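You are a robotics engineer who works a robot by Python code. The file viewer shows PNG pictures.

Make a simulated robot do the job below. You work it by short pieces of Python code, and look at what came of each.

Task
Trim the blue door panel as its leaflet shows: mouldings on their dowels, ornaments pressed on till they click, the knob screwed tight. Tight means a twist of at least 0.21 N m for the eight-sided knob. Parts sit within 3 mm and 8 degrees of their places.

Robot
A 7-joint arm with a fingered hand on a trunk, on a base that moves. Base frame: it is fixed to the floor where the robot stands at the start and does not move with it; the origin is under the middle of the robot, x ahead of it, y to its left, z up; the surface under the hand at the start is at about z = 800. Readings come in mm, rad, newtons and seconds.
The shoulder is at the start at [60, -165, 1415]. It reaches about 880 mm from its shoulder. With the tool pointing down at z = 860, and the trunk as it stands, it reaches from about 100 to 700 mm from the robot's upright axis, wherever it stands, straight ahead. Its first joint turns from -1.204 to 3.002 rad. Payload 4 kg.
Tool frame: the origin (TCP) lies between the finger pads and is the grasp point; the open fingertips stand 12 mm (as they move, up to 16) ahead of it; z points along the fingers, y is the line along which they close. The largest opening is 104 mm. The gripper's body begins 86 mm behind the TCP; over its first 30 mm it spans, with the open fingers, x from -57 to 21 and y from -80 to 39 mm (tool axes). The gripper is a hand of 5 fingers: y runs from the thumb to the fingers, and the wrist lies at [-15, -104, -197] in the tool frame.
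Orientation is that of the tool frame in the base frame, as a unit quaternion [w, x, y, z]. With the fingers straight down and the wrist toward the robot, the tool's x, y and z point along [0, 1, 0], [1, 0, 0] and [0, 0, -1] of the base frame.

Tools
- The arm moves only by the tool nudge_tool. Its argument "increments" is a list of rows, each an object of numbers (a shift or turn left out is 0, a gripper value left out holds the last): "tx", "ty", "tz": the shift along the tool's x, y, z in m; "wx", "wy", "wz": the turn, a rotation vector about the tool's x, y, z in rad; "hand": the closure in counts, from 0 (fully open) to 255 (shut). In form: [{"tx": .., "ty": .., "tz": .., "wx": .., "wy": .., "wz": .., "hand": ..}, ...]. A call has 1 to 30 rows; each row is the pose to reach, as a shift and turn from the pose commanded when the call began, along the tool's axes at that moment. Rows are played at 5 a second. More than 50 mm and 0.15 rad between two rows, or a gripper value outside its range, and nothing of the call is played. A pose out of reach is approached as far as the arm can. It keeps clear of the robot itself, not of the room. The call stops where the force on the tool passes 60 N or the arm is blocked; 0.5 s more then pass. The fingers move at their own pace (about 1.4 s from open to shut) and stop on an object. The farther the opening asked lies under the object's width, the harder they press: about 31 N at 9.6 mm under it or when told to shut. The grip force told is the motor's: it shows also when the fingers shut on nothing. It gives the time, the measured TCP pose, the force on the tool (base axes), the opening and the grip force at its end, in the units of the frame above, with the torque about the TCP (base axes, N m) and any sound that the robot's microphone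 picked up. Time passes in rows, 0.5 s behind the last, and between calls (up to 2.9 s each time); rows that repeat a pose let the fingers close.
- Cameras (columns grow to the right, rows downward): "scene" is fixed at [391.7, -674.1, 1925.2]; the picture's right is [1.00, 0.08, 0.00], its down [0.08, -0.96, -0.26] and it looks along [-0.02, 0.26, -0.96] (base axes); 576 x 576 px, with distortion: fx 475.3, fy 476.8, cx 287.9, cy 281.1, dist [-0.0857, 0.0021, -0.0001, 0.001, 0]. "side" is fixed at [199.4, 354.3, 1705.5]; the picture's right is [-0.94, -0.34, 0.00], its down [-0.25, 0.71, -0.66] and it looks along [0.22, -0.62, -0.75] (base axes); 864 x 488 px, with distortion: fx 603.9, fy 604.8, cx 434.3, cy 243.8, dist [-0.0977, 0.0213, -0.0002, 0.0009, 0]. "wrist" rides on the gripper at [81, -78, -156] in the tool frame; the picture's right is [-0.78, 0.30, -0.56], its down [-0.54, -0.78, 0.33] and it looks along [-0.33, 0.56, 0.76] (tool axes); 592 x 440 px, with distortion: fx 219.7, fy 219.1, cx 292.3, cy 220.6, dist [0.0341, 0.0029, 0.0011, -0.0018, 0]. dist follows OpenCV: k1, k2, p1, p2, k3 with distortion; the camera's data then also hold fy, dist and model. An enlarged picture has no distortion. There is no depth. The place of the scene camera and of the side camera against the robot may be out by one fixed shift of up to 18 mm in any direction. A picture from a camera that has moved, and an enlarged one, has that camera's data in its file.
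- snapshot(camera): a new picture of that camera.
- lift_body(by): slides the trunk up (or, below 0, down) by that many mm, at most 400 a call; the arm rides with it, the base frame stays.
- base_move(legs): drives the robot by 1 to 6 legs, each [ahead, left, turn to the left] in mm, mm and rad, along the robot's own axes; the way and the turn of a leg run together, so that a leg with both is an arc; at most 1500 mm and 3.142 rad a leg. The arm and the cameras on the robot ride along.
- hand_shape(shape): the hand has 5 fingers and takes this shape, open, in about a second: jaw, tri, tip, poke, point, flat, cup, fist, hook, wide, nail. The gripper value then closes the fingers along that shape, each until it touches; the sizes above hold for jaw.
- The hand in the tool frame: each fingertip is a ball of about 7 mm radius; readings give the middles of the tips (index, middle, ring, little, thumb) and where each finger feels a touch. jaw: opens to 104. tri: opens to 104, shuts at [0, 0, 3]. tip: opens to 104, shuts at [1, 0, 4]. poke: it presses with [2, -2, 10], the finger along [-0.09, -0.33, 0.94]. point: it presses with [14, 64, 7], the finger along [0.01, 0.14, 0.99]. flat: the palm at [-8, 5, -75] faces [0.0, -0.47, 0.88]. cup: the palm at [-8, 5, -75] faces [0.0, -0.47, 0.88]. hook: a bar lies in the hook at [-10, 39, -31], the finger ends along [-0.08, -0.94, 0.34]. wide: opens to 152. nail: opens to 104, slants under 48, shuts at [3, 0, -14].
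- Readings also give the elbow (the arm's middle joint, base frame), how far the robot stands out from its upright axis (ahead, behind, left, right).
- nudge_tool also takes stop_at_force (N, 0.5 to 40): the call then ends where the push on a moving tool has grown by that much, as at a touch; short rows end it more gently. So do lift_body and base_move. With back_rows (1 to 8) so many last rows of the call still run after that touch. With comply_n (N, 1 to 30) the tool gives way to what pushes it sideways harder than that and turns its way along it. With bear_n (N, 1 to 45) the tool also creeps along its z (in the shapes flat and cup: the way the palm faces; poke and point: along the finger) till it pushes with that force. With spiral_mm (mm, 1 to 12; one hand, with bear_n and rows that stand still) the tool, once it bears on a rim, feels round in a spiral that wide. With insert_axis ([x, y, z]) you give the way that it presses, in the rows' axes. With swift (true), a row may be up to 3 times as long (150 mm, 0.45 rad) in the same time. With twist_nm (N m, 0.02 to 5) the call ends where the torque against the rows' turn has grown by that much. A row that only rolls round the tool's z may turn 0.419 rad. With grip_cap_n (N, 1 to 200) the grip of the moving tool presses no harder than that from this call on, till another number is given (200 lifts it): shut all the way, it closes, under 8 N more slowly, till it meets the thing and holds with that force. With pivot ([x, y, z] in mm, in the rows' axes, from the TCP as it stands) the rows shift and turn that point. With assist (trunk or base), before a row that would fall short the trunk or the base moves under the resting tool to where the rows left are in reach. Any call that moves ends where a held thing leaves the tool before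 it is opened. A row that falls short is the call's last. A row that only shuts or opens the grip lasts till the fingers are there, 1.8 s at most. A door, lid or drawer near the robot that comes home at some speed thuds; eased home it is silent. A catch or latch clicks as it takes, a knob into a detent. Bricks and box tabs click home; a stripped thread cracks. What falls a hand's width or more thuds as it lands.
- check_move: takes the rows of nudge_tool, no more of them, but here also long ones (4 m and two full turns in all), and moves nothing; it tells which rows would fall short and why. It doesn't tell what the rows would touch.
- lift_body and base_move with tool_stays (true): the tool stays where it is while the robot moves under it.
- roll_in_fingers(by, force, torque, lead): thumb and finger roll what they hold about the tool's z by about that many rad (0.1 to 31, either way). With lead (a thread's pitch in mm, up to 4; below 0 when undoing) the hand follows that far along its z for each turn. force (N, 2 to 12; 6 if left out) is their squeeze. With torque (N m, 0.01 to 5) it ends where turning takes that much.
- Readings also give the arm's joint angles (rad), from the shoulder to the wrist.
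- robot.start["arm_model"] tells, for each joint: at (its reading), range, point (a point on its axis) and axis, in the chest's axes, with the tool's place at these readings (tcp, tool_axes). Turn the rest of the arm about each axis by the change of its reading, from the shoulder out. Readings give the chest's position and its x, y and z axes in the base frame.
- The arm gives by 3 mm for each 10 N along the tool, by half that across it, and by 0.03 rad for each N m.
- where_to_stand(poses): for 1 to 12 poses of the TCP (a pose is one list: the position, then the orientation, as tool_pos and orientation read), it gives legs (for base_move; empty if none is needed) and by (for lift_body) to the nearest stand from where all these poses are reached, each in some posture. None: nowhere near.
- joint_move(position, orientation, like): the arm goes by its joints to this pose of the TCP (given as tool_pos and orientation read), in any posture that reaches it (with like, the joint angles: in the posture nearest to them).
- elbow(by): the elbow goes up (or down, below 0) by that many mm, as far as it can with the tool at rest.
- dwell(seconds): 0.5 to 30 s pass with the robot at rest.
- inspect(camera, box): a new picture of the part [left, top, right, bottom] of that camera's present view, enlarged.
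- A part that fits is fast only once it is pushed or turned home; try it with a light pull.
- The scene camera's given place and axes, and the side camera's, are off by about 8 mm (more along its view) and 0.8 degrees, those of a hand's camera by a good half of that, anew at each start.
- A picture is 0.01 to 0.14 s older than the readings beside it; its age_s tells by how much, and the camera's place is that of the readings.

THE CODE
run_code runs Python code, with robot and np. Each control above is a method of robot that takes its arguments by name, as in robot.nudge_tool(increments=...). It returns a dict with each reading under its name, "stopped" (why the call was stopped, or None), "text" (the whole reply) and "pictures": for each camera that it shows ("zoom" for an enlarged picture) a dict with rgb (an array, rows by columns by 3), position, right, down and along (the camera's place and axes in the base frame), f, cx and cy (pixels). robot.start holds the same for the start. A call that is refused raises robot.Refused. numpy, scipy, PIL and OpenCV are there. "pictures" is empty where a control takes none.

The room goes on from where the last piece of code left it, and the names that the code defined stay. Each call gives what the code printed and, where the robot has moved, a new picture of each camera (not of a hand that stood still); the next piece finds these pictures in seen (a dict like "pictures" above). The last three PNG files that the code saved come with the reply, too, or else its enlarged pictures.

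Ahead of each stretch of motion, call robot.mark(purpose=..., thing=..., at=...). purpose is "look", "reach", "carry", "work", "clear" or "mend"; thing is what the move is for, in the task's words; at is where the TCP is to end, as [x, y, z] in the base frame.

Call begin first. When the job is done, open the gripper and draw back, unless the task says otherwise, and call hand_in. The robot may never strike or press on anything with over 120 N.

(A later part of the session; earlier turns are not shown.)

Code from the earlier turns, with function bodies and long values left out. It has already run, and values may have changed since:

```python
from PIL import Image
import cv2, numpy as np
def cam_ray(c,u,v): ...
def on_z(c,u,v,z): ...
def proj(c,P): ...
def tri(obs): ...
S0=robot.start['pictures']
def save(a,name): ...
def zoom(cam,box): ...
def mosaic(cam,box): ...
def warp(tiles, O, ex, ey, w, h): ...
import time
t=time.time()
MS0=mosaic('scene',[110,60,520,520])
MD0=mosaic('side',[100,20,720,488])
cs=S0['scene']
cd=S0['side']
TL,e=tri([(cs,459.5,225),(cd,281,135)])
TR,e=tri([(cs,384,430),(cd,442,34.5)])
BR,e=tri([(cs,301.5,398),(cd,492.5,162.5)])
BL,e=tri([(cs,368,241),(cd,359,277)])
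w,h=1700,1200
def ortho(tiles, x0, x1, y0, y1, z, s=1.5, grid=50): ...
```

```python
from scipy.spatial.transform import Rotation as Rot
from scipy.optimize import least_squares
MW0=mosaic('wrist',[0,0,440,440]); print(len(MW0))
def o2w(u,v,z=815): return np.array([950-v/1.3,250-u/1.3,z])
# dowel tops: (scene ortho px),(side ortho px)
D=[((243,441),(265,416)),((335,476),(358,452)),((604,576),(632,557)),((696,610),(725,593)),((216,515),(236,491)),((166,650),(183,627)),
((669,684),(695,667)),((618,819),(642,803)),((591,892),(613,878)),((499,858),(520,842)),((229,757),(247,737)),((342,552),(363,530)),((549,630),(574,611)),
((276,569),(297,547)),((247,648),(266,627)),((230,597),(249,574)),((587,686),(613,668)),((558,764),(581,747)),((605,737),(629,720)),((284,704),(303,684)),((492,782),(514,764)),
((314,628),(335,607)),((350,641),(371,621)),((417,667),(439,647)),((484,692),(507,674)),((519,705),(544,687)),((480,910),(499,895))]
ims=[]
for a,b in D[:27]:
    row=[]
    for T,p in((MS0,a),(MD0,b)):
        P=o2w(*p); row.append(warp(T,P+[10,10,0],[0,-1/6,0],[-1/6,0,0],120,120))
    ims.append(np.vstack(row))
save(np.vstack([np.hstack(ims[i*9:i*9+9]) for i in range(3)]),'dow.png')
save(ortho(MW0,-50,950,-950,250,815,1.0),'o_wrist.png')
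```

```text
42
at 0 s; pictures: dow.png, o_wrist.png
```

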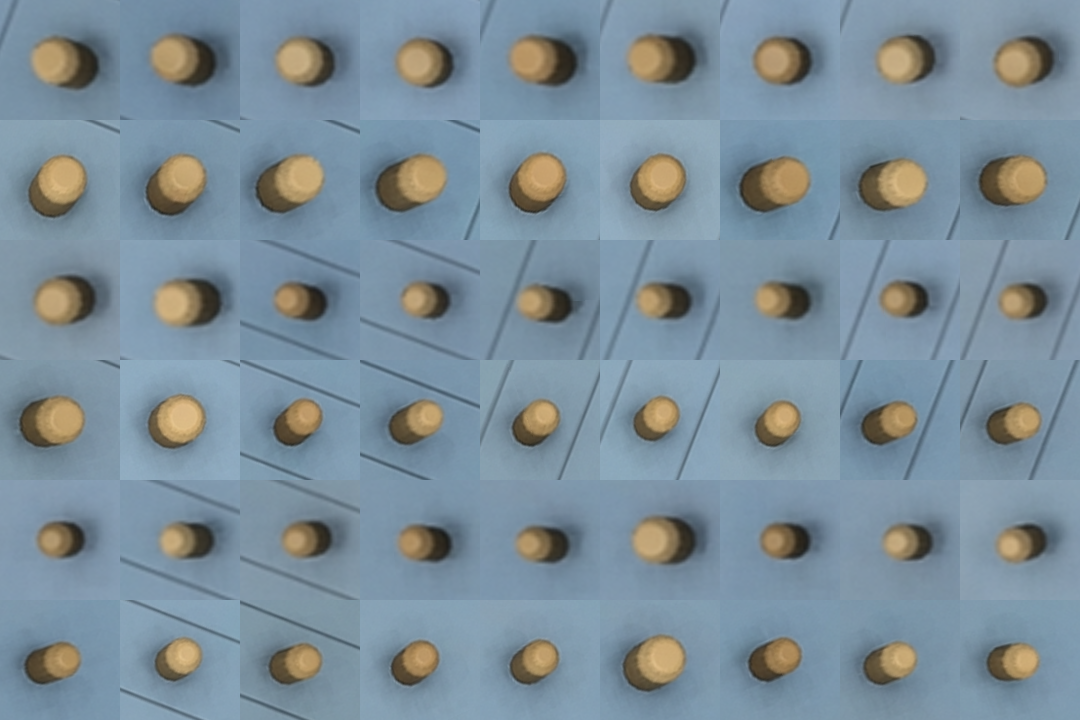

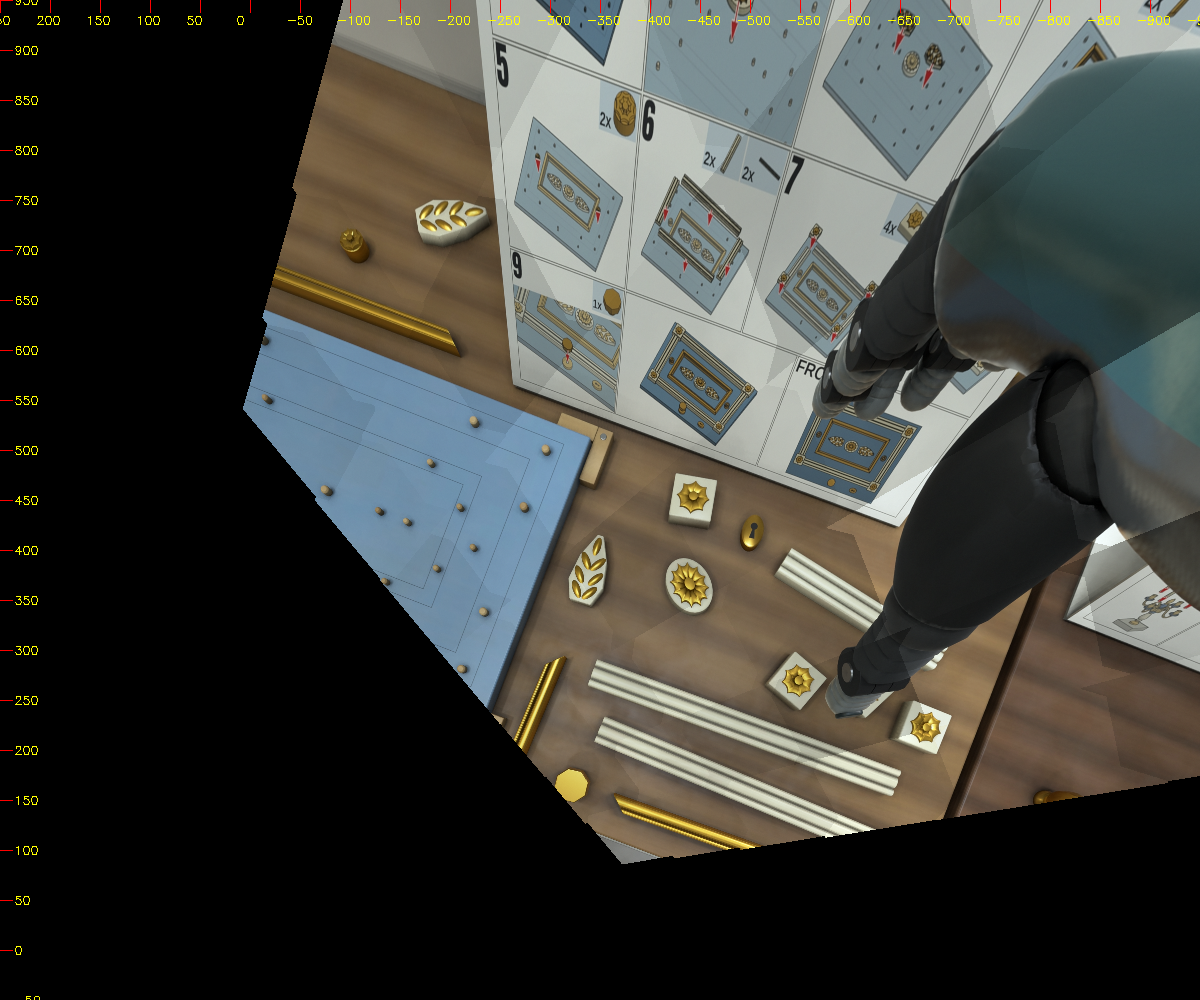

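```python
CAL={'scene':np.zeros(6),'side':np.zeros(6),'wrist':np.zeros(6)}
def Rm(c):
    R=np.stack([c['right'],c['down'],c['along']],1).astype(float)
    U,_,Vt=np.linalg.svd(R);return U@Vt
class View:
    def __init__(s,cam,tiles,name=''):
        s.cam=cam;s.raw=tiles;s.name=name;s.R0=Rm(tiles[0]);s.p0=np.array(tiles[0]['position'],float);s.d=np.zeros(6)
    def pose(s,cal=None,d=None):
        k=(CAL[s.cam] if cal is None else cal)+(s.d if d is None else d)
        return s.p0+s.R0@k[:3], s.R0@Rot.from_rotvec(k[3:]).as_matrix()
    def tiles(s):
        p,R=s.pose();return [dict(t,position=p,right=R[:,0],down=R[:,1],along=R[:,2]) for t in s.raw]
    def n(s,P):
        p,R=s.pose();X=(np.atleast_2d(P)-p)@R;return X[:,:2]/X[:,2:]
    def ray(s,n):
        p,R=s.pose();r=R@np.array([n[0],n[1],1.]);return p,r/np.linalg.norm(r)
    def atz(s,n,z):
        p,r=s.ray(n);return p+r*(z-p[2])/r[2]
    def warp(s,O,ex,ey,w,h):
        O=np.array(O,float);ex=np.array(ex,float);ey=np.array(ey,float)
        C=np.array([O,O+ex*w,O+ey*h,O+ex*w+ey*h]);T=[]
        for t in s.tiles():
            if (((C-t['position'])@t['along'])<=1).any(): T.append(t);continue
            q=proj(t,C);Ht,Wt=t['rgb'].shape[:2]
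            if q[:,0].max()>0 and q[:,0].min()<Wt and q[:,1].max()>0 and q[:,1].min()<Ht:T.append(t)
        return warp(T,O,ex,ey,w,h)
    def patch(s,P,half=10,sc=6,ex=(0,-1,0),ey=(-1,0,0),halfy=None):
        ex=np.array(ex,float);ey=np.array(ey,float);hy=half if halfy is None else halfy
        return s.warp(np.array(P)-ex*half-ey*hy,ex/sc,ey/sc,int(2*half*sc)+1,int(2*hy*sc)+1)
VS=View('scene',MS0,'s0');VD=View('side',MD0,'d0');VW=View('wrist',MW0,'w0')
def triv(obs):
    A=np.zeros((3,3));b=np.zeros(3);L=[]
    for v,n in obs:
        o,r=v.ray(n);M=np.eye(3)-np.outer(r,r);A+=M;b+=M@o;L.append((o,M))
    P=np.linalg.solve(A,b);return P,[round(float(np.linalg.norm(M@(P-o))),2) for o,M in L]
def dowel_top(v,P,rad,half=9,sc=8):
    # outer edge of the bright head on the side away from the camera -> centre
    im=v.patch(P,half,sc).astype(float)
    g=im[...,0]-im[...,2]  # warm
    br=im[...,0]
    m=((g>25)&(br>0.72*np.percentile(br[g>25],90))) if (g>25).sum()>50 else None
    if m is None: return None
    m=m.astype(np.float32)
    r=rad*sc;k=np.zeros((int(2*r+9),)*2,np.float32);c=(k.shape[0]-1)/2
    yy,xx=np.mgrid[:k.shape[0],:k.shape[1]];k=np.clip(r-np.hypot(xx-c,yy-c)+.5,0,1).astype(np.float32)
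    s_=cv2.filter2D(m,-1,k);s_=cv2.GaussianBlur(s_,(0,0),2)
    ys,xs=np.nonzero(m); 
    cx,cy=xs.mean(),ys.mean()
    return np.array(P)+np.array([-(cy/sc-half),-(cx/sc-half),0])
rad=[4]*11+[3]*12+[4]+[3]*3
PTS={}
for i,(a,b) in enumerate(D):
    o=[]
    for v,p in((VS,a),(VD,b)):
        Q=dowel_top(v,o2w(*p),rad[i]);o.append((v,v.n(Q)[0]))
    PTS['dow%d'%i]=o
    print(i,*[np.round(x,1) for x in triv(o)])
```

```text
0 [612.4  52.8 837.2] [6.5 6.5]
1 [586.2 -16.9 837.1] [6.1 6.1]
2 [ 509.  -221.8  837.1] [4.7 4.7]
3 [ 482.5 -291.6  837.6] [4.1 4.1]
4 [557.1  74.1 836.1] [6.6 6.6]
5 [455.4 113.3 834.2] [6.6 6.6]
6 [ 427.  -270.5  836.5] [4.1 4.1]
7 [ 325.  -231.9  834.4] [4.1 4.1]
8 [ 269.3 -210.8  833.3] [4. 4.]
9 [ 295.8 -140.8  832.7] [4.6 4.6]
10 [373.4  64.8 832.8] [6.2 6.2]
11 [528.5 -21.4 836.1] [6. 6.]
12 [ 468.7 -179.7  836.4] [4.9 4.9]
13 [515.5  28.3 835.6] [6.3 6.3]
14 [456.3  51.  834.4] [6.4 6.4]
15 [495.   63.9 835.1] [6.4 6.4]
16 [ 426.2 -208.4  835.8] [4.6 4.6]
17 [ 366.8 -185.8  834.7] [4.6 4.6]
18 [ 387.3 -221.3  835.4] [4.4 4.4]
19 [413.8  22.6 833.8] [6. 6.]
20 [ 353.7 -136.   834. ] [4.9 4.9]
21 [ 4.708e+02 -4.000e-01  8.351e+02] [6. 6.]
22 [460.5 -27.4 835. ] [5.9 5.9]
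23 [441.2 -78.6 835.1] [5.4 5.4]
24 [ 421.9 -129.9  835.2] [5.1 5.1]
25 [ 411.7 -157.   835.3] [4.9 4.9]
26 [ 255.7 -125.5  832.1] [4.6 4.6]
at 0 s; pictures: none, as the robot has not moved
```

```python
np.set_printoptions(suppress=True,precision=2,linewidth=170)
def gray(im): return cv2.cvtColor(im,cv2.COLOR_RGB2GRAY).astype(np.float32)
def ncc(va,vb,P,ex,ey,half=12,search=10,sc=3,Pb=None,blur=1.0,hp=None):
    Pb=P if Pb is None else Pb
    A=va.patch(P,half,sc,ex,ey);B=vb.patch(Pb,half+search,sc,ex,ey)
    if (A.sum(2)==0).any() or (B.sum(2)==0).mean()>0.3: return None
    a=cv2.GaussianBlur(gray(A),(0,0),blur);b=cv2.GaussianBlur(gray(B),(0,0),blur)
    if hp: a=a-cv2.GaussianBlur(a,(0,0),hp);b=b-cv2.GaussianBlur(b,(0,0),hp)
    r=cv2.matchTemplate(b,a,cv2.TM_CCOEFF_NORMED);j,i=np.unravel_index(r.argmax(),r.shape)
    if min(i,j)==0 or i==r.shape[1]-1 or j==r.shape[0]-1: return None
    dx=0.5*(r[j,i-1]-r[j,i+1])/(r[j,i-1]-2*r[j,i]+r[j,i+1]);dy=0.5*(r[j-1,i]-r[j+1,i])/(r[j-1,i]-2*r[j,i]+r[j+1,i])
    return np.array(Pb)+np.array(ex)*((i+dx)/sc-search)+np.array(ey)*((j+dy)/sc-search),r.max()
def leaf_feats(TL,TR,BL,views,search=14):
    ex=(TR-TL)/np.linalg.norm(TR-TL);ey=(BL-TL)-ex*((BL-TL)@ex);ey/=np.linalg.norm(ey)
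    im=VD.warp(TL,ex/2,ey/2,820,590)
    c=cv2.goodFeaturesToTrack(cv2.GaussianBlur(gray(im),(0,0),2),70,0.05,35,blockSize=15)[:,0]
    for k in [k for k in PTS if k.startswith('lf')]: del PTS[k]
    for i,(u,v) in enumerate(c):
        if u<26 or v<26 or u>794 or v>564: continue
        P=TL+ex*u/2+ey*v/2;o=[(VD,VD.n(P)[0])]
        for vw in views:
            r=ncc(VD,vw,P,ex,ey,11,search,3,blur=1.5)
            if r and r[1]>0.85:o.append((vw,vw.n(r[0])[0]))
        if len(o)>1:PTS['lf%d'%i]=o
leaf_feats(TL,TR,BL,[VS,VW])
print(sum(k.startswith('lf') for k in PTS),sum(len(PTS[k])==3 for k in PTS))
# wrist dowels
def w2(u,v): return np.array([950-v,250-u,815.])
for i,p in {2:(474,420),3:(546,449),6:(524,506),7:(483,611),8:(461,668),12:(431,462),16:(460,507),17:(436,568),18:(474,547),23:(325,489),24:(378,510),25:(406,521),11:(266,398)}.items():
    Q=dowel_top(VW,w2(*p),rad[i]);PTS['dow%d'%i]=PTS['dow%d'%i][:2]+[(VW,VW.n(Q)[0])]
FPX={'scene':2850,'side':3600,'wrist':1300}
EXTRA=[]  # extra residual functions (X dict)
def bundle(verbose=True,iters=12,wsig=(0.4,0.001)):
    keys=list(PTS);views=[]
    for k in keys:
        for v,n in PTS[k]:
            if v not in views: views.append(v)
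    wv=[v for v in views if v.cam=='wrist']
    cams=['scene','side','wrist'];nc=18+3+6*len(wv)
    X0=np.array([XP[k] if k in XP else triv(PTS[k])[0] for k in keys])
    x0=np.concatenate([CAL[c] for c in cams]+[np.zeros(3)]+[v.d for v in wv]+[X0.ravel()])
    by={v:([],[]) for v in views}
    for i,k in enumerate(keys):
        for v,n in PTS[k]: by[v][0].append(i);by[v][1].append(n)
    by={v:(np.array(a),np.array(b)) for v,(a,b) in by.items()}
    def res(x,split=False):
        cal={c:x[6*i:6*i+6] for i,c in enumerate(cams)};sh=x[18:21];X=x[nc:].reshape(-1,3);out=[]
        for v in views:
            d=x[21+6*wv.index(v):27+6*wv.index(v)] if v.cam=='wrist' else np.zeros(6)
            p,R=v.pose(cal[v.cam],d);Y=(X[by[v][0]]-p)@R
            out.append(((Y[:,:2]/Y[:,2:]-by[v][1])*Y[:,2:]/0.2).ravel())   # mm/0.2
        if split: return out
        out=[o/np.sqrt(1+(o/3)**2)**0.5 for o in out]
        for c,v in(('scene',VS),('side',VD)):
            out.append((v.R0@cal[c][:3]-sh)/5);out.append(cal[c][3:]/0.009)
        out.append(sh/10);out.append(cal['wrist'][:3]/3);out.append(cal['wrist'][3:]/0.005)
        for i in range(len(wv)):
            d=x[21+6*i:27+6*i];out.append(d[:3]/wsig[0]);out.append(d[3:]/wsig[1])
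        XD=dict(zip(keys,X))
        for f in EXTRA: out.append(np.atleast_1d(f(XD)))
        return np.concatenate(out)
    sc=np.ones(len(x0));
    for i in range(3): sc[6*i+3:6*i+6]=1e-3
    for i in range(len(wv)): sc[24+6*i:27+6*i]=1e-3
    s=least_squares(res,x0,x_scale=sc,max_nfev=iters,method='trf');x=s.x
    for i,c in enumerate(cams): CAL[c]=x[6*i:6*i+6].copy()
    for i,v in enumerate(wv): v.d=x[21+6*i:27+6*i].copy()
    XP.update(dict(zip(keys,x[nc:].reshape(-1,3))))
    if verbose:
        for v,o in zip(views,res(x,True)): print(v.name,len(o)//2,'rms mm %.2f max %.2f'%(np.sqrt((o**2).mean())*.2,abs(o).max()*.2),v.d*[1,1,1,1e3,1e3,1e3])
        for c in cams: print(c,CAL[c]*[1,1,1,1e3,1e3,1e3])
    return s
XP={}
def level(X):
    z=np.array([X['dow%d'%i][2] for i in range(11)]);return (z-z.mean())/0.3
EXTRA.append(level)
s=bundle()
for i in range(27): print(i,XP['dow%d'%i],triv(PTS['dow%d'%i])[1])
```

```text
34 19
s0 61 rms mm 0.04 max 0.17 [0. 0. 0. 0. 0. 0.]
d0 61 rms mm 0.03 max 0.11 [0. 0. 0. 0. 0. 0.]
w0 32 rms mm 0.05 max 0.20 [-0.02 -0.   -0.01 -0.26  0.13 -0.29]
scene [ 6.74 12.32 -4.38  0.38  3.53  9.24]
side [ 0.08 -7.5  13.05 -9.18 -2.23 -2.77]
wrist [-0.87 -0.22 -0.74 -6.55  3.22 -7.32]
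0 [625.53  46.87 821.65] [0.02, 0.02]
1 [598.58 -23.29 821.69] [0.03, 0.03]
2 [ 519.49 -229.31  821.58] [0.05, 0.04, 0.04]
3 [ 492.4  -299.51  821.61] [0.07, 0.04, 0.04]
4 [569.38  68.5  821.6 ] [0.01, 0.01]
5 [466.37 108.2  821.65] [0.05, 0.05]
6 [ 436.3  -277.93  821.61] [0.05, 0.06, 0.02]
7 [ 333.28 -238.32  821.64] [0.04, 0.02, 0.03]
8 [ 277.28 -216.77  821.63] [0.11, 0.06, 0.07]
9 [ 304.24 -146.55  821.5 ] [0.08, 0.08]
10 [383.21  59.56 821.63] [0.06, 0.06]
11 [539.89 -27.6  821.89] [0.1, 0.03, 0.09]
12 [ 478.78 -186.78  821.74] [0.11, 0.01, 0.11]
13 [526.98  22.45 821.65] [0.01, 0.01]
14 [467.    45.52 821.59] [0.06, 0.06]
15 [506.3   58.4  821.62] [0.02, 0.02]
16 [ 435.61 -215.32  821.59] [0.07, 0.04, 0.04]
17 [ 375.66 -192.28  821.69] [0.1, 0.07, 0.05]
18 [ 396.26 -228.14  821.64] [0.09, 0.05, 0.08]
19 [423.83  17.07 821.73] [0.04, 0.04]
20 [ 362.65 -142.03  821.77] [0.05, 0.05]
21 [481.45  -6.24 821.84] [0.01, 0.01]
22 [470.97 -33.41 821.78] [0.04, 0.04]
23 [451.24 -84.78 821.85] [0.05, 0.02, 0.05]
24 [ 431.55 -136.29  821.78] [0.04, 0.02, 0.05]
25 [ 421.1  -163.52  821.77] [0.08, 0.07, 0.05]
26 [ 263.91 -131.02  821.63] [0.03, 0.03]
at 0 s; pictures: none, as the robot has not moved
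```

```python
def pframe():
    C=XP['dow23'].copy();u=(XP['dow3']-XP['dow0'])+(XP['dow9']-XP['dow10'])+(XP['dow2']-XP['dow1']);u[2]=0;u/=np.linalg.norm(u)
    return C,u,np.array([-u[1],u[0],0])
PC,PU,PV=pframe();print(PC,PU,PV,np.degrees(np.arctan2(PV[1],PV[0])))
def topanel(P): d=np.array(P)-PC;return np.array([d@PU,d@PV,P[2]])
def frompanel(a,b,z): P=PC+a*PU+b*PV;P[2]=z;return P
for i in range(27): print(i,topanel(XP['dow%d'%i]))
EX=np.array([0,-1.,0]);EY=np.array([-1.,0,0])
def sweep(P,zs,views,half=8,sc=5,hp=8,mask=None):
    # plane sweep along the ray of views[0]
    n=views[0].n(P)[0];best=[]
    for z in zs:
        Q=views[0].atz(n,z);g=[]
        for v in views:
            a=cv2.GaussianBlur(gray(v.patch(Q,half,sc)),(0,0),1.5);a=a-cv2.GaussianBlur(a,(0,0),hp);a-=a.mean();g.append(a/np.linalg.norm(a))
        best.append(np.mean([(g[0]*h).sum() for h in g[1:]]))
    i=int(np.argmax(best));return views[0].atz(n,zs[i]),round(float(best[i]),2)
for a,b in [(125,55),(-125,55),(125,-55),(-125,-55),(170,100),(-170,100),(170,-100)]:
    print('panel',sweep(frompanel(a,b,814),np.arange(808,820,.25),[VD,VS],half=9))
def pview(v,a0,a1,b0,b1,z,s):
    im=v.warp(frompanel(a0,b1,z),PU/s,-PV/s,int((a1-a0)*s),int((b1-b0)*s)).copy()
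    g=50 if s<4 else 10
    for a in range(int(np.ceil(a0/g))*g,int(a1)+1,g):
        u=int((a-a0)*s);cv2.line(im,(u,0),(u,10),(255,0,0),1);cv2.putText(im,str(a),(u-12,22),0,0.38,(255,255,0),1)
    for b in range(int(np.ceil(b0/g))*g,int(b1)+1,g):
        w=int((b1-b)*s);cv2.line(im,(0,w),(10,w),(255,0,0),1);cv2.putText(im,str(b),(12,w+4),0,0.38,(255,255,0),1)
    return im
save(pview(VS,-270,720,-230,440,812,1.6),'p_scene.png')
save(pview(VD,-270,720,-230,440,812,1.6),'p_side.png')
```

```text
[451.24 -84.78 821.85] [-0.36 -0.93  0.  ] [ 0.93 -0.36  0.  ] -21.0021575585765
0 [-185.37  115.53  821.65]
1 [-110.21  115.51  821.69]
2 [110.47 115.51 821.58]
3 [185.72 115.39 821.61]
4 [-185.44   55.35  821.6 ]
5 [-185.58  -55.04  821.65]
6 [185.68  55.27 821.61]
7 [185.62 -55.09 821.64]
8 [ 185.57 -115.1   821.63]
9 [ 110.35 -115.1   821.5 ]
10 [-110.37 -115.24  821.63]
11 [-85.15  62.26 821.89]
12 [ 85.36  62.27 821.74]
13 [-127.25   32.27  821.65]
14 [-127.3   -31.99  821.59]
15 [-153.4     0.08  821.62]
16 [127.47  32.19 821.59]
17 [127.44 -32.04 821.69]
18 [153.55   0.05 821.64]
19 [-85.26 -62.09 821.73]
20 [ 85.19 -62.19 821.77]
21 [-84.15   0.06 821.84]
22 [-55.03   0.01 821.78]
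23 [  0.     0.   821.85]
24 [ 55.15   0.07 821.78]
25 [ 84.31   0.08 821.77]
26 [ 110.31 -158.31  821.63]
panel (array([ 457.07, -219.6 ,  816.5 ]), 0.97)
panel (array([546.42,  13.13, 816.5 ]), 0.97)
panel (array([ 354.67, -180.29,  816.5 ]), 0.97)
panel (array([444.02,  52.44, 816.5 ]), 0.97)
panel (array([ 482.88, -277.58,  816.5 ]), 0.96)
panel (array([604.4 ,  38.94, 816.5 ]), 0.97)
panel (array([ 296.7, -206.1,  816.5]), 0.96)
at 0 s; pictures: p_scene.png, p_side.png
```

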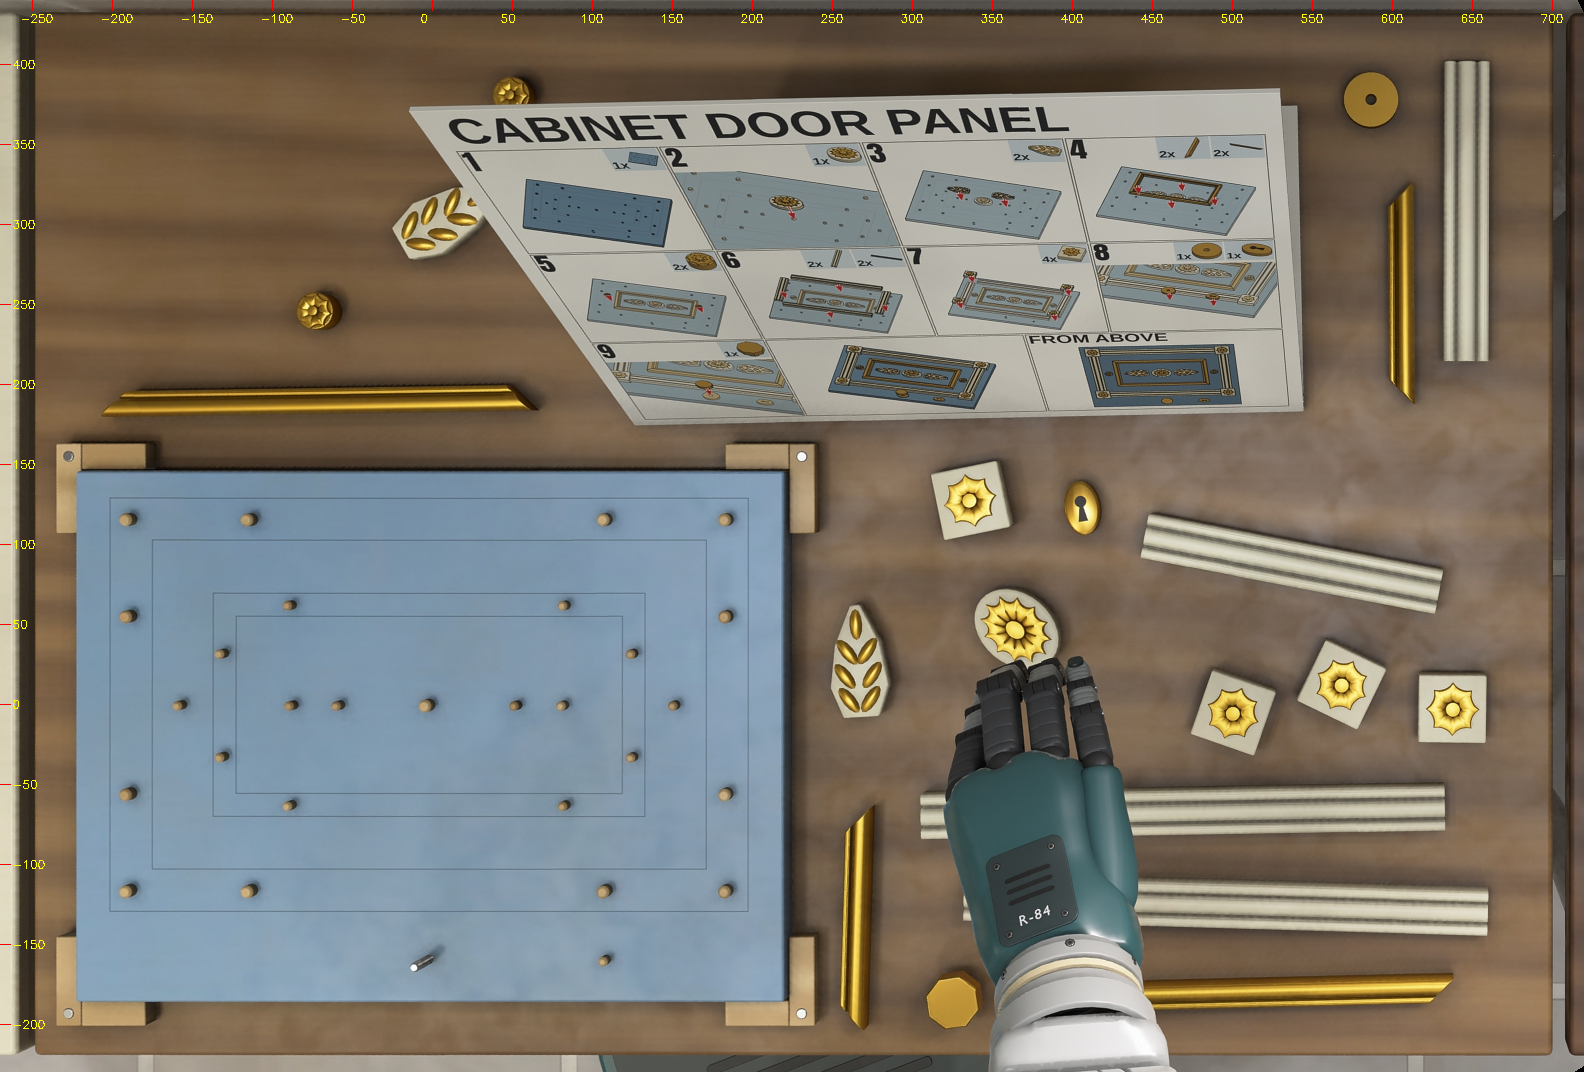

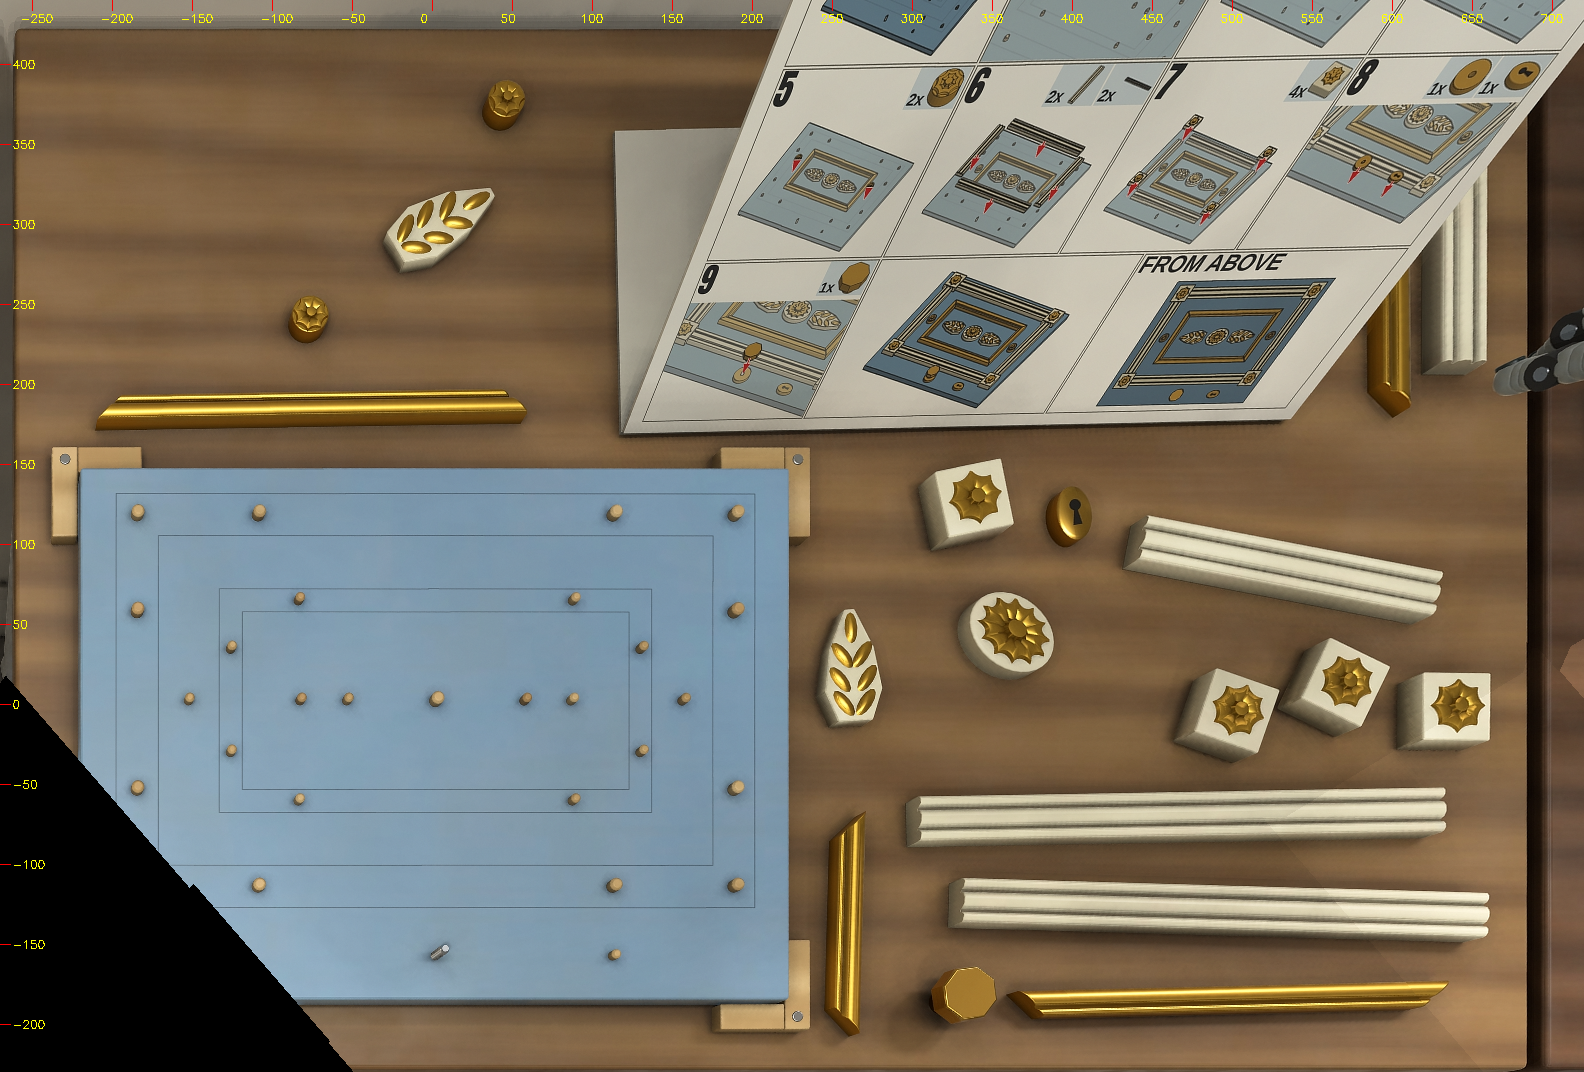

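```python
NOM={0:(-185,115),1:(-110,115),2:(110,115),3:(185,115),4:(-185,55),5:(-185,-55),6:(185,55),7:(185,-55),8:(185,-115),9:(110,-115),10:(-110,-115),11:(-85,62),12:(85,62),13:(-127,32),14:(-127,-32),15:(-153,0),16:(127,32),17:(127,-32),18:(153,0),19:(-85,-62),20:(85,-62),21:(-84,0),22:(-55,0),23:(0,0),24:(55,0),25:(84,0),26:(110,-158)}
def scale(X):
    return np.array([(np.linalg.norm(X['dow%d'%i]-X['dow%d'%j])-np.hypot(*(np.array(NOM[i])-NOM[j])))/0.15 for i,j in[(0,8),(3,10),(4,7),(5,6),(1,9),(2,10),(15,18)]])
EXTRA.append(scale);s=bundle();PC,PU,PV=pframe();print(PC,PU)
print('panel',sweep(frompanel(125,55,816),np.arange(810,822,.25),[VD,VS],half=9))
for a,b in[(100,-205),(-100,-205),(240,80),(400,-40),(-150,300),(0,220)]:
    print('table',sweep(frompanel(a,b,800),np.arange(790,810,.5),[VD,VS],half=15,sc=2,hp=12))
def pp(v,a,b,z,half=35,sc=6,halfy=None):
    im=v.patch(frompanel(a,b,z),half,sc,PU,-PV,halfy).copy();h,w=im.shape[:2]
    for k in range(-300,301,10):
        u=int(w//2+k*sc);cv2.line(im,(u,0),(u,6 if k else 14),(255,0,0),1);u=int(h//2+k*sc);cv2.line(im,(0,u),(6 if k else 14,u),(255,0,0),1)
    return im
L=[(363,47,812),(266,25,810),(405,123,808),(326,-184,830)]
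save(np.vstack([np.hstack([pp(v,*p,half=40,sc=5) for p in L]) for v in(VS,VD,VW)]),'q.png')
```

```text
s0 61 rms mm 0.05 max 0.17 [0. 0. 0. 0. 0. 0.]
d0 61 rms mm 0.03 max 0.11 [0. 0. 0. 0. 0. 0.]
w0 32 rms mm 0.05 max 0.20 [-0.02 -0.01 -0.01 -0.25  0.14 -0.29]
scene [ 6.1  11.71 -2.42  0.19  3.82  9.11]
side [ 0.84 -8.71 15.31 -9.52 -2.41 -2.78]
wrist [-0.85 -0.31 -0.83 -6.2   3.47 -7.21]
[450.68 -85.72 823.34] [-0.36 -0.93  0.  ]
panel (array([ 456.63, -220.86,  818.  ]), 0.97)
table (array([ 223.49, -106.3 ,  798.5 ]), 0.04)
code8:16: RuntimeWarning: invalid value encountered in divide
  a=cv2.GaussianBlur(gray(v.patch(Q,half,sc)),(0,0),1.5);a=a-cv2.GaussianBlur(a,(0,0),hp);a-=a.mean();g.append(a/np.linalg.norm(a))
table (array([296.18,  78.28, 790.  ]), nan)
table (array([ 441.66, -345.22,  791.  ]), -0.16)
table (array([ 270.64, -453.48,  790.  ]), 0.18)
table (array([784.52, -53.27, 800.  ]), 0.99)
table (array([ 651.28, -159.3 ,  809.5 ]), 0.77)
at 0 s; pictures: q.png
```

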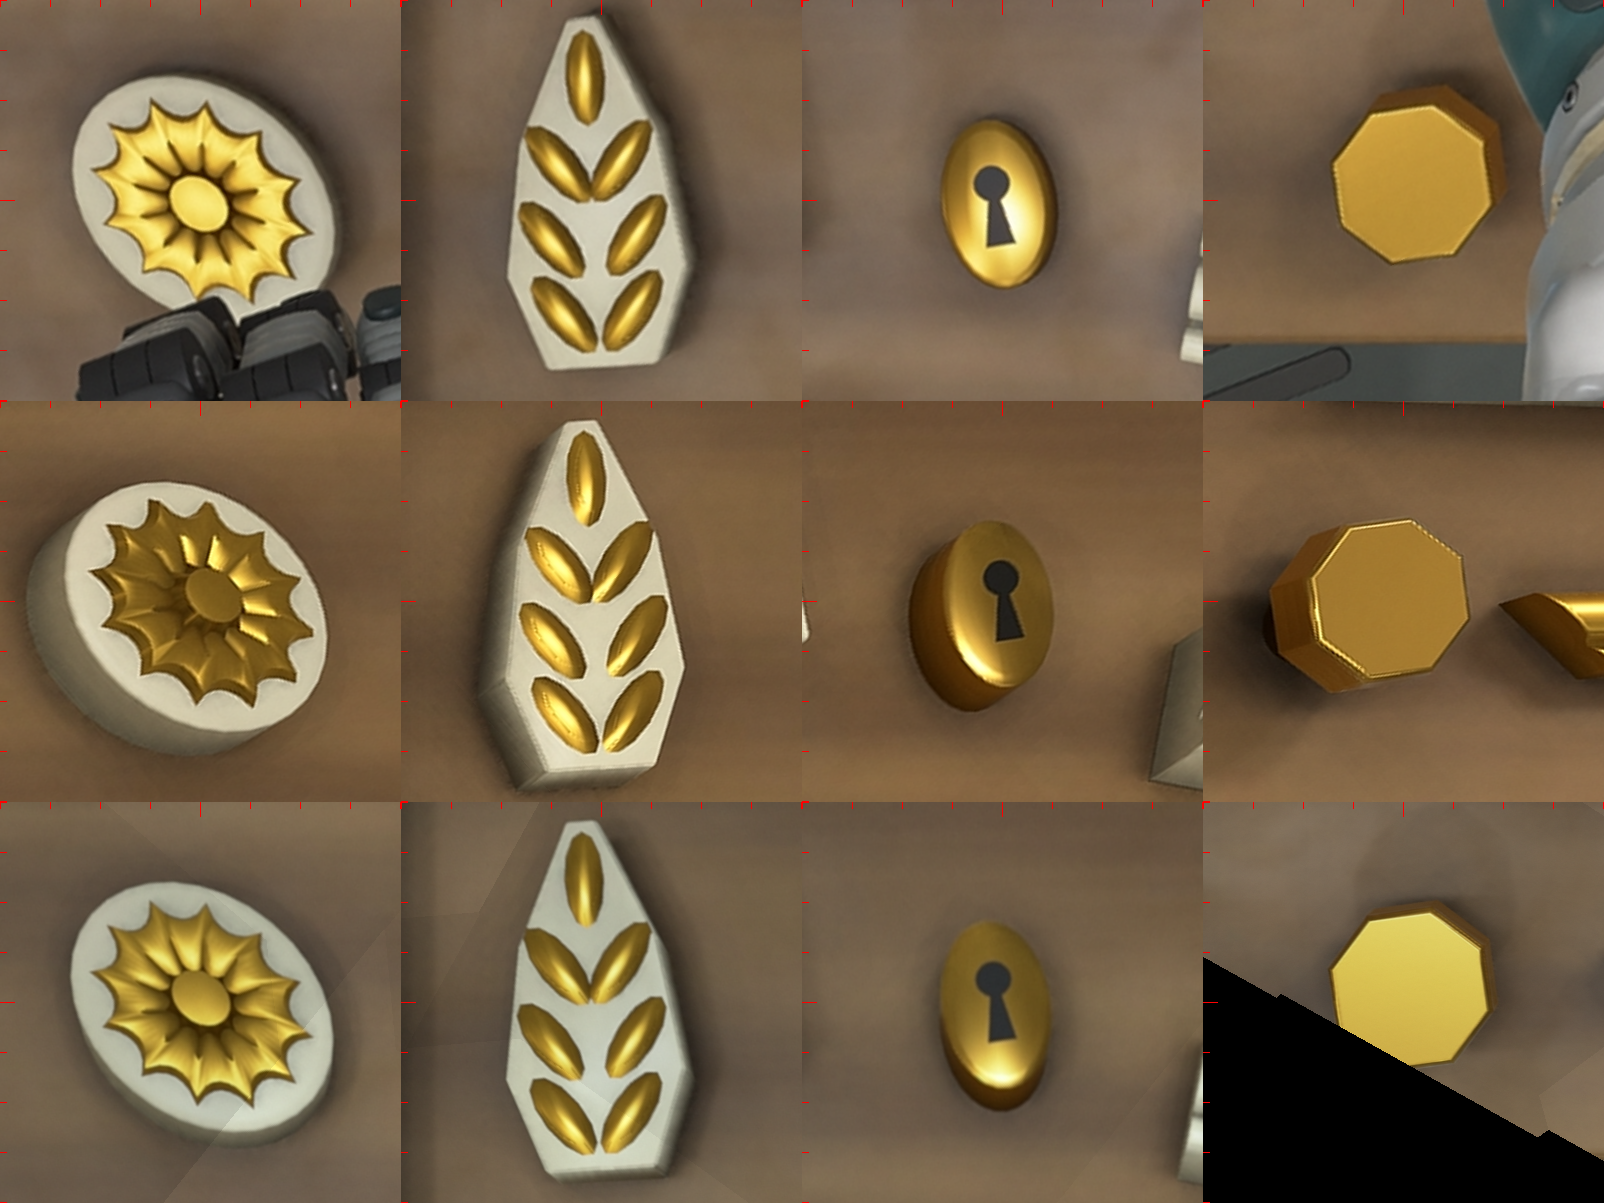

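```python
L=[(337,127,816),(-73,246,812),(586,378,806),(0,-158,818)]
save(np.vstack([np.hstack([pp(v,*p,half=32,sc=6) for p in L]) for v in(VS,VD,VW)]),'q.png')
L=[(265,-80,800),(265,-190,800),(315,-70,800),(375,-186,800)]
save(np.vstack([np.hstack([pp(v,*p,half=28,sc=7) for p in L]) for v in(VS,VD,VW)]),'q2.png')
```

```text
at 0 s; pictures: q.png, q2.png
```

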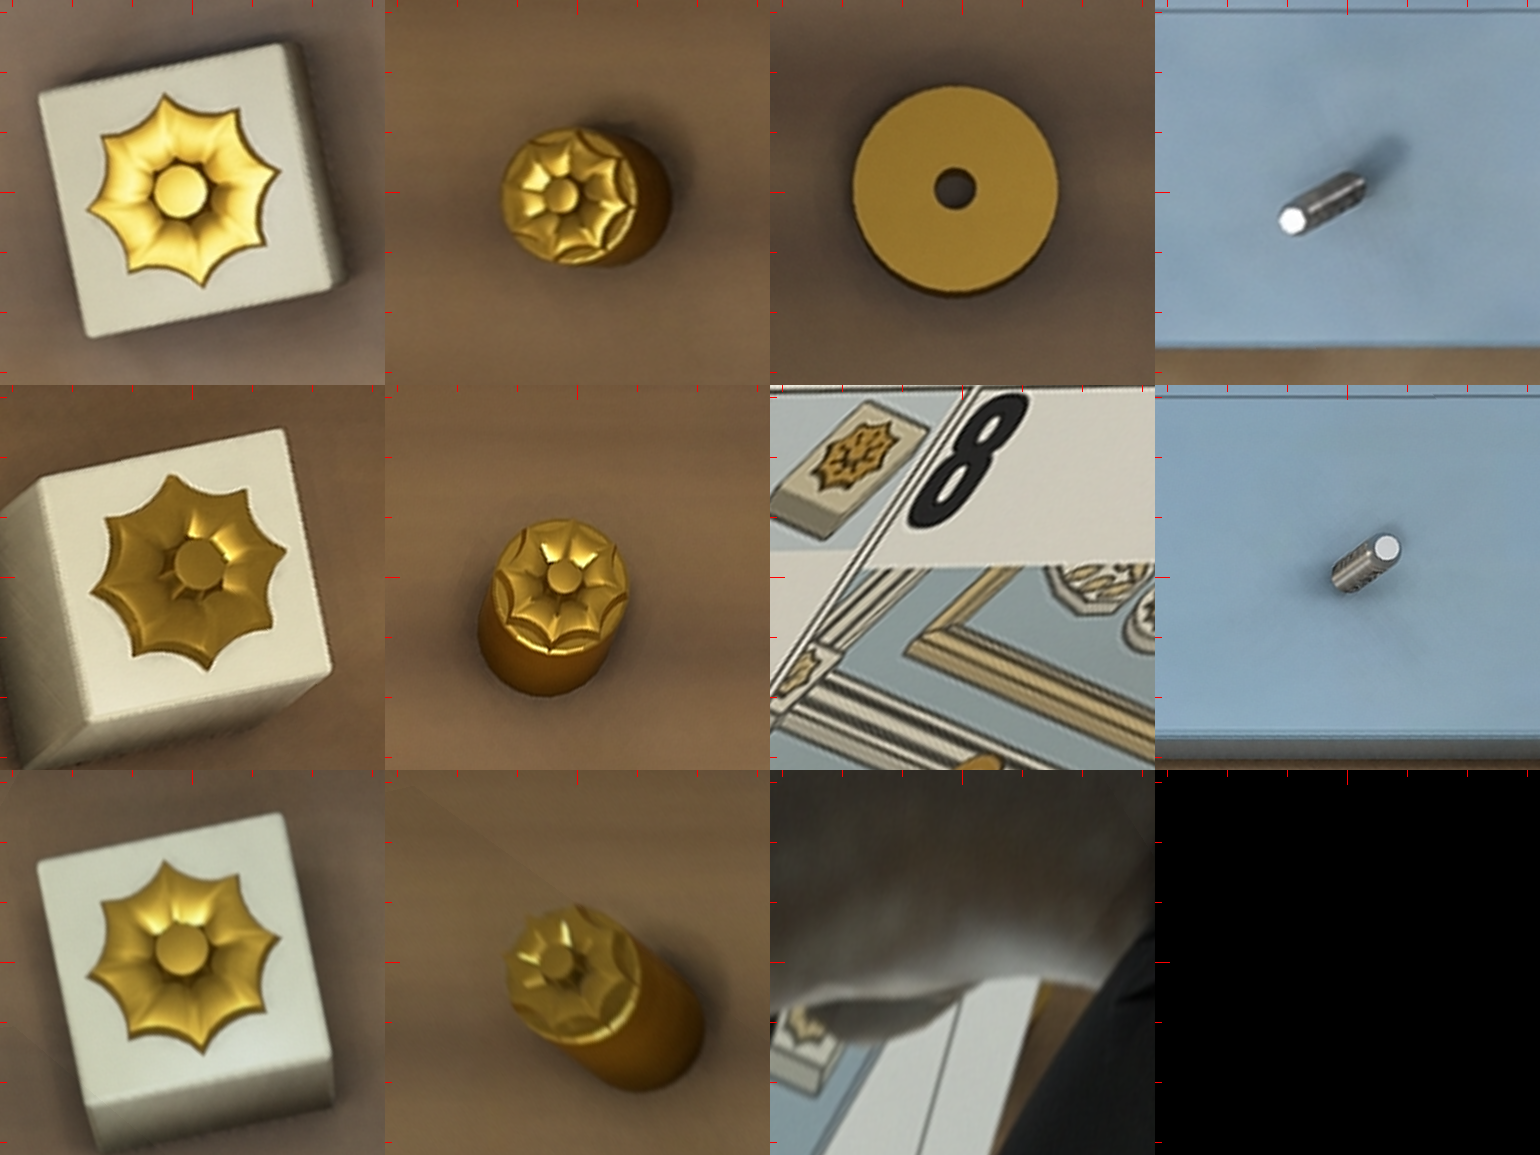

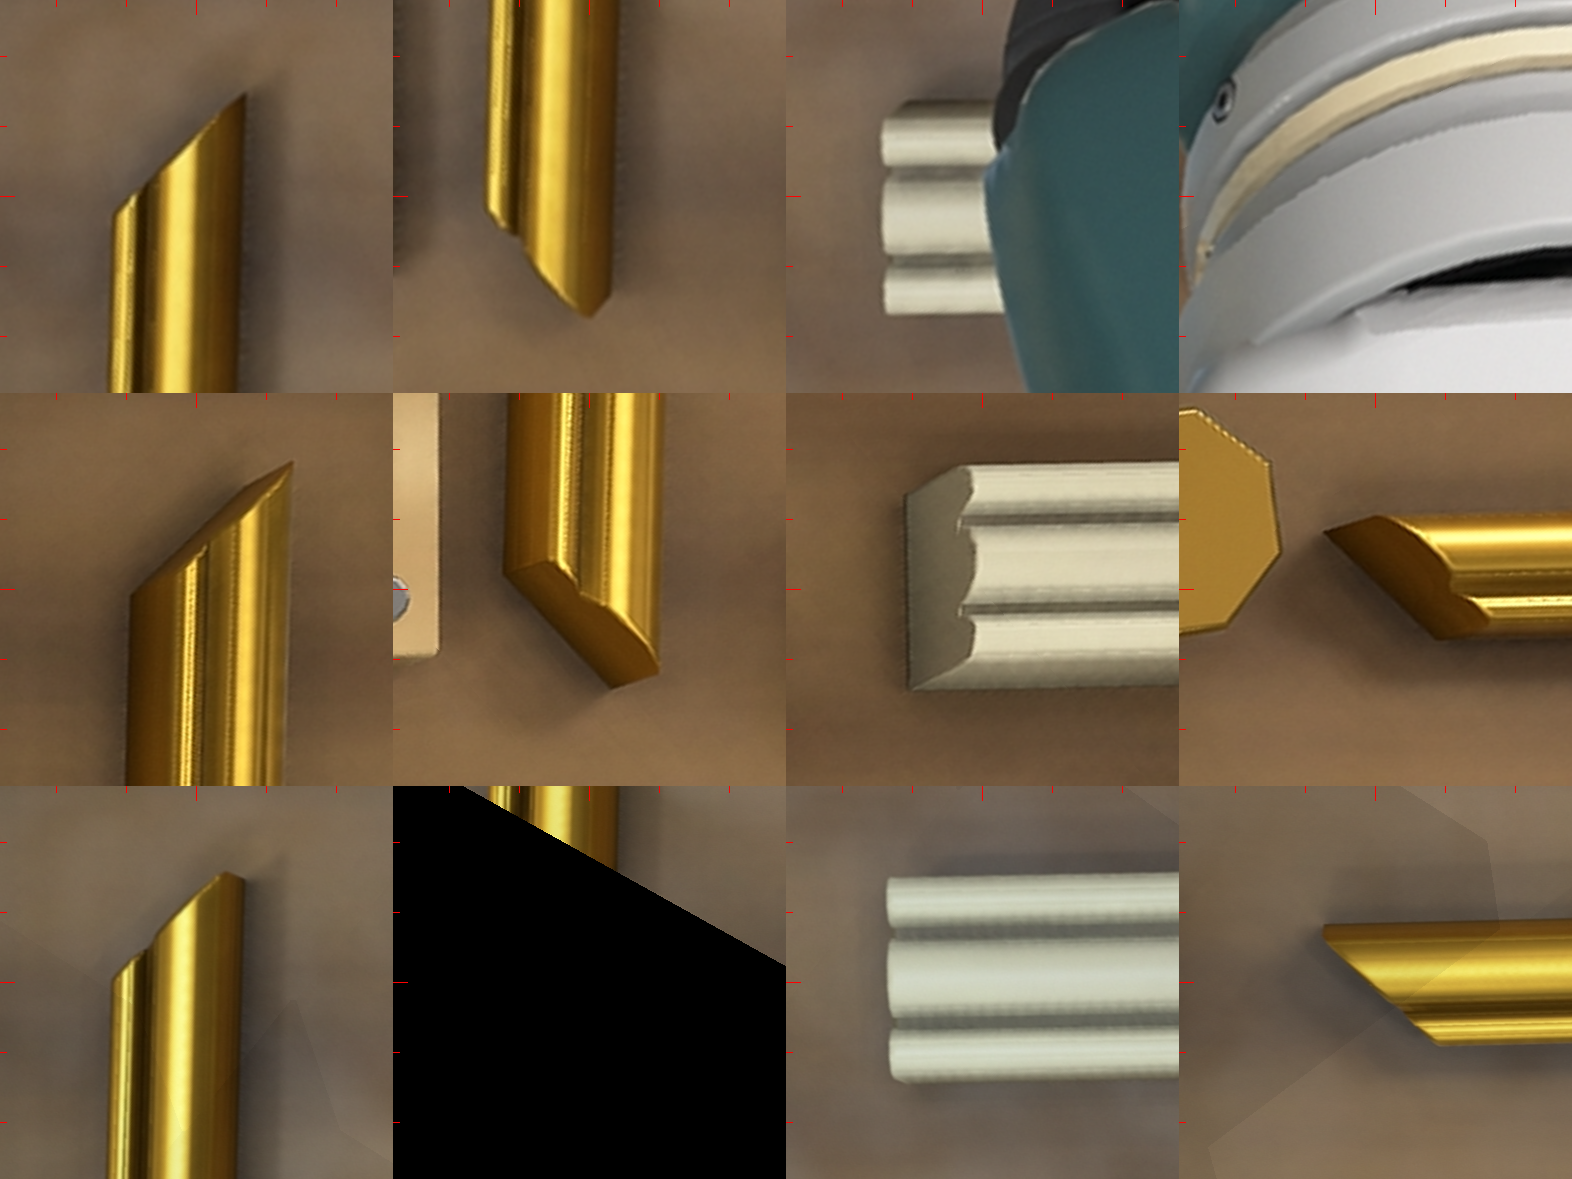

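```python
def q2R(q): return Rot.from_quat([q[1],q[2],q[3],q[0]]).as_matrix()
st=robot.start
def tips_w(st): return np.array(st['tool_pos'])+np.array(st['fingertips'])@q2R(st['orientation']).T
def persp(v,P,half=40,sc=6,up=(0,0,1)):
    # view-facing patch about P; returns image and a projector
    p,R=v.pose();d=np.array(P)-p;d/=np.linalg.norm(d);ex=R[:,0]-d*(R[:,0]@d);ex/=np.linalg.norm(ex);ey=np.cross(d,ex)
    im=v.patch(P,half,sc,ex,ey).copy();D0=np.linalg.norm(np.array(P)-p)
    def pr(Q):
        Q=np.atleast_2d(Q)-p;k=D0/(Q@d);return np.stack([(Q@ex)*k*sc+half*sc,(Q@ey)*k*sc+half*sc],1),k*sc
    return im,pr
def drawtips(im,pr,T,r=7):
    q,k=pr(T)
    for (u,w),kk in zip(q,k): cv2.circle(im,(int(u*16),int(w*16)),int(r*kk*16),(255,0,0),1,cv2.LINE_AA,4)
T=tips_w(st);print(T)
rows=[]
for P in(T[1],T[4]):
    row=[]
    for v in(VS,VD,VW):
        im,pr=persp(v,P,35,7);drawtips(im,pr,T);row.append(im)
    rows.append(np.hstack(row))
save(np.vstack(rows),'q.png')
VS1=View('scene',[S0['scene']]);VD1=View('side',[S0['side']])
def nraw(c,u,v):
    o,r=cam_ray(c,u,v);X=Rm(c).T@r;return X[:2]/X[2]
for nm,a,b in[('TL',(459.5,225),(281,135)),('TR',(384,430),(442,34.5)),('BR',(301.5,398),(492.5,162.5)),('BL',(368,241),(359,277))]:
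    P,e=triv([(VS1,nraw(cs,*a)),(VD1,nraw(cd,*b))]);print(nm,P,topanel(P),e)
z=zoom('side',[560,0,864,488]);z2=zoom('scene',[0,0,260,300])
save(z['rgb'],'q2.png');save(z2['rgb'],'q3.png')
print('leg',topanel(VD1.atz(nraw(cd,590,390),0)))
for x in(80,100,120,140):
    p,r=VD1.ray(nraw(cd,690,422));print(x,p+r*(x-p[0])/r[0])
```

```text
[[ 345.2  -478.99 1061.32]
 [ 346.9  -495.79 1060.57]
 [ 347.2  -513.2  1064.52]
 [ 344.9  -528.45 1082.98]
 [ 229.5  -485.69 1062.8 ]]
TL [ 710.86 -314.61 1066.52] [ 120.38  324.95 1066.52] [0.63, 0.63]
TR [ 568.1  -708.02 1064.91] [ 538.82  332.75 1064.91] [1.47, 1.47]
BR [ 428.1  -655.98  806.91] [540.44 183.4  806.91] [1.2, 1.2]
BL [ 571.49 -263.45  806.61] [122.59 176.5  806.61] [0.37, 0.37]
leg [ 667.48 -177.37    0.  ]
80 [  80.     79.54 1249.42]
100 [ 100.    121.21 1321.93]
120 [ 120.    162.87 1394.44]
140 [ 140.    204.54 1466.95]
at 0 s; pictures: q.png, q2.png, q3.png
```

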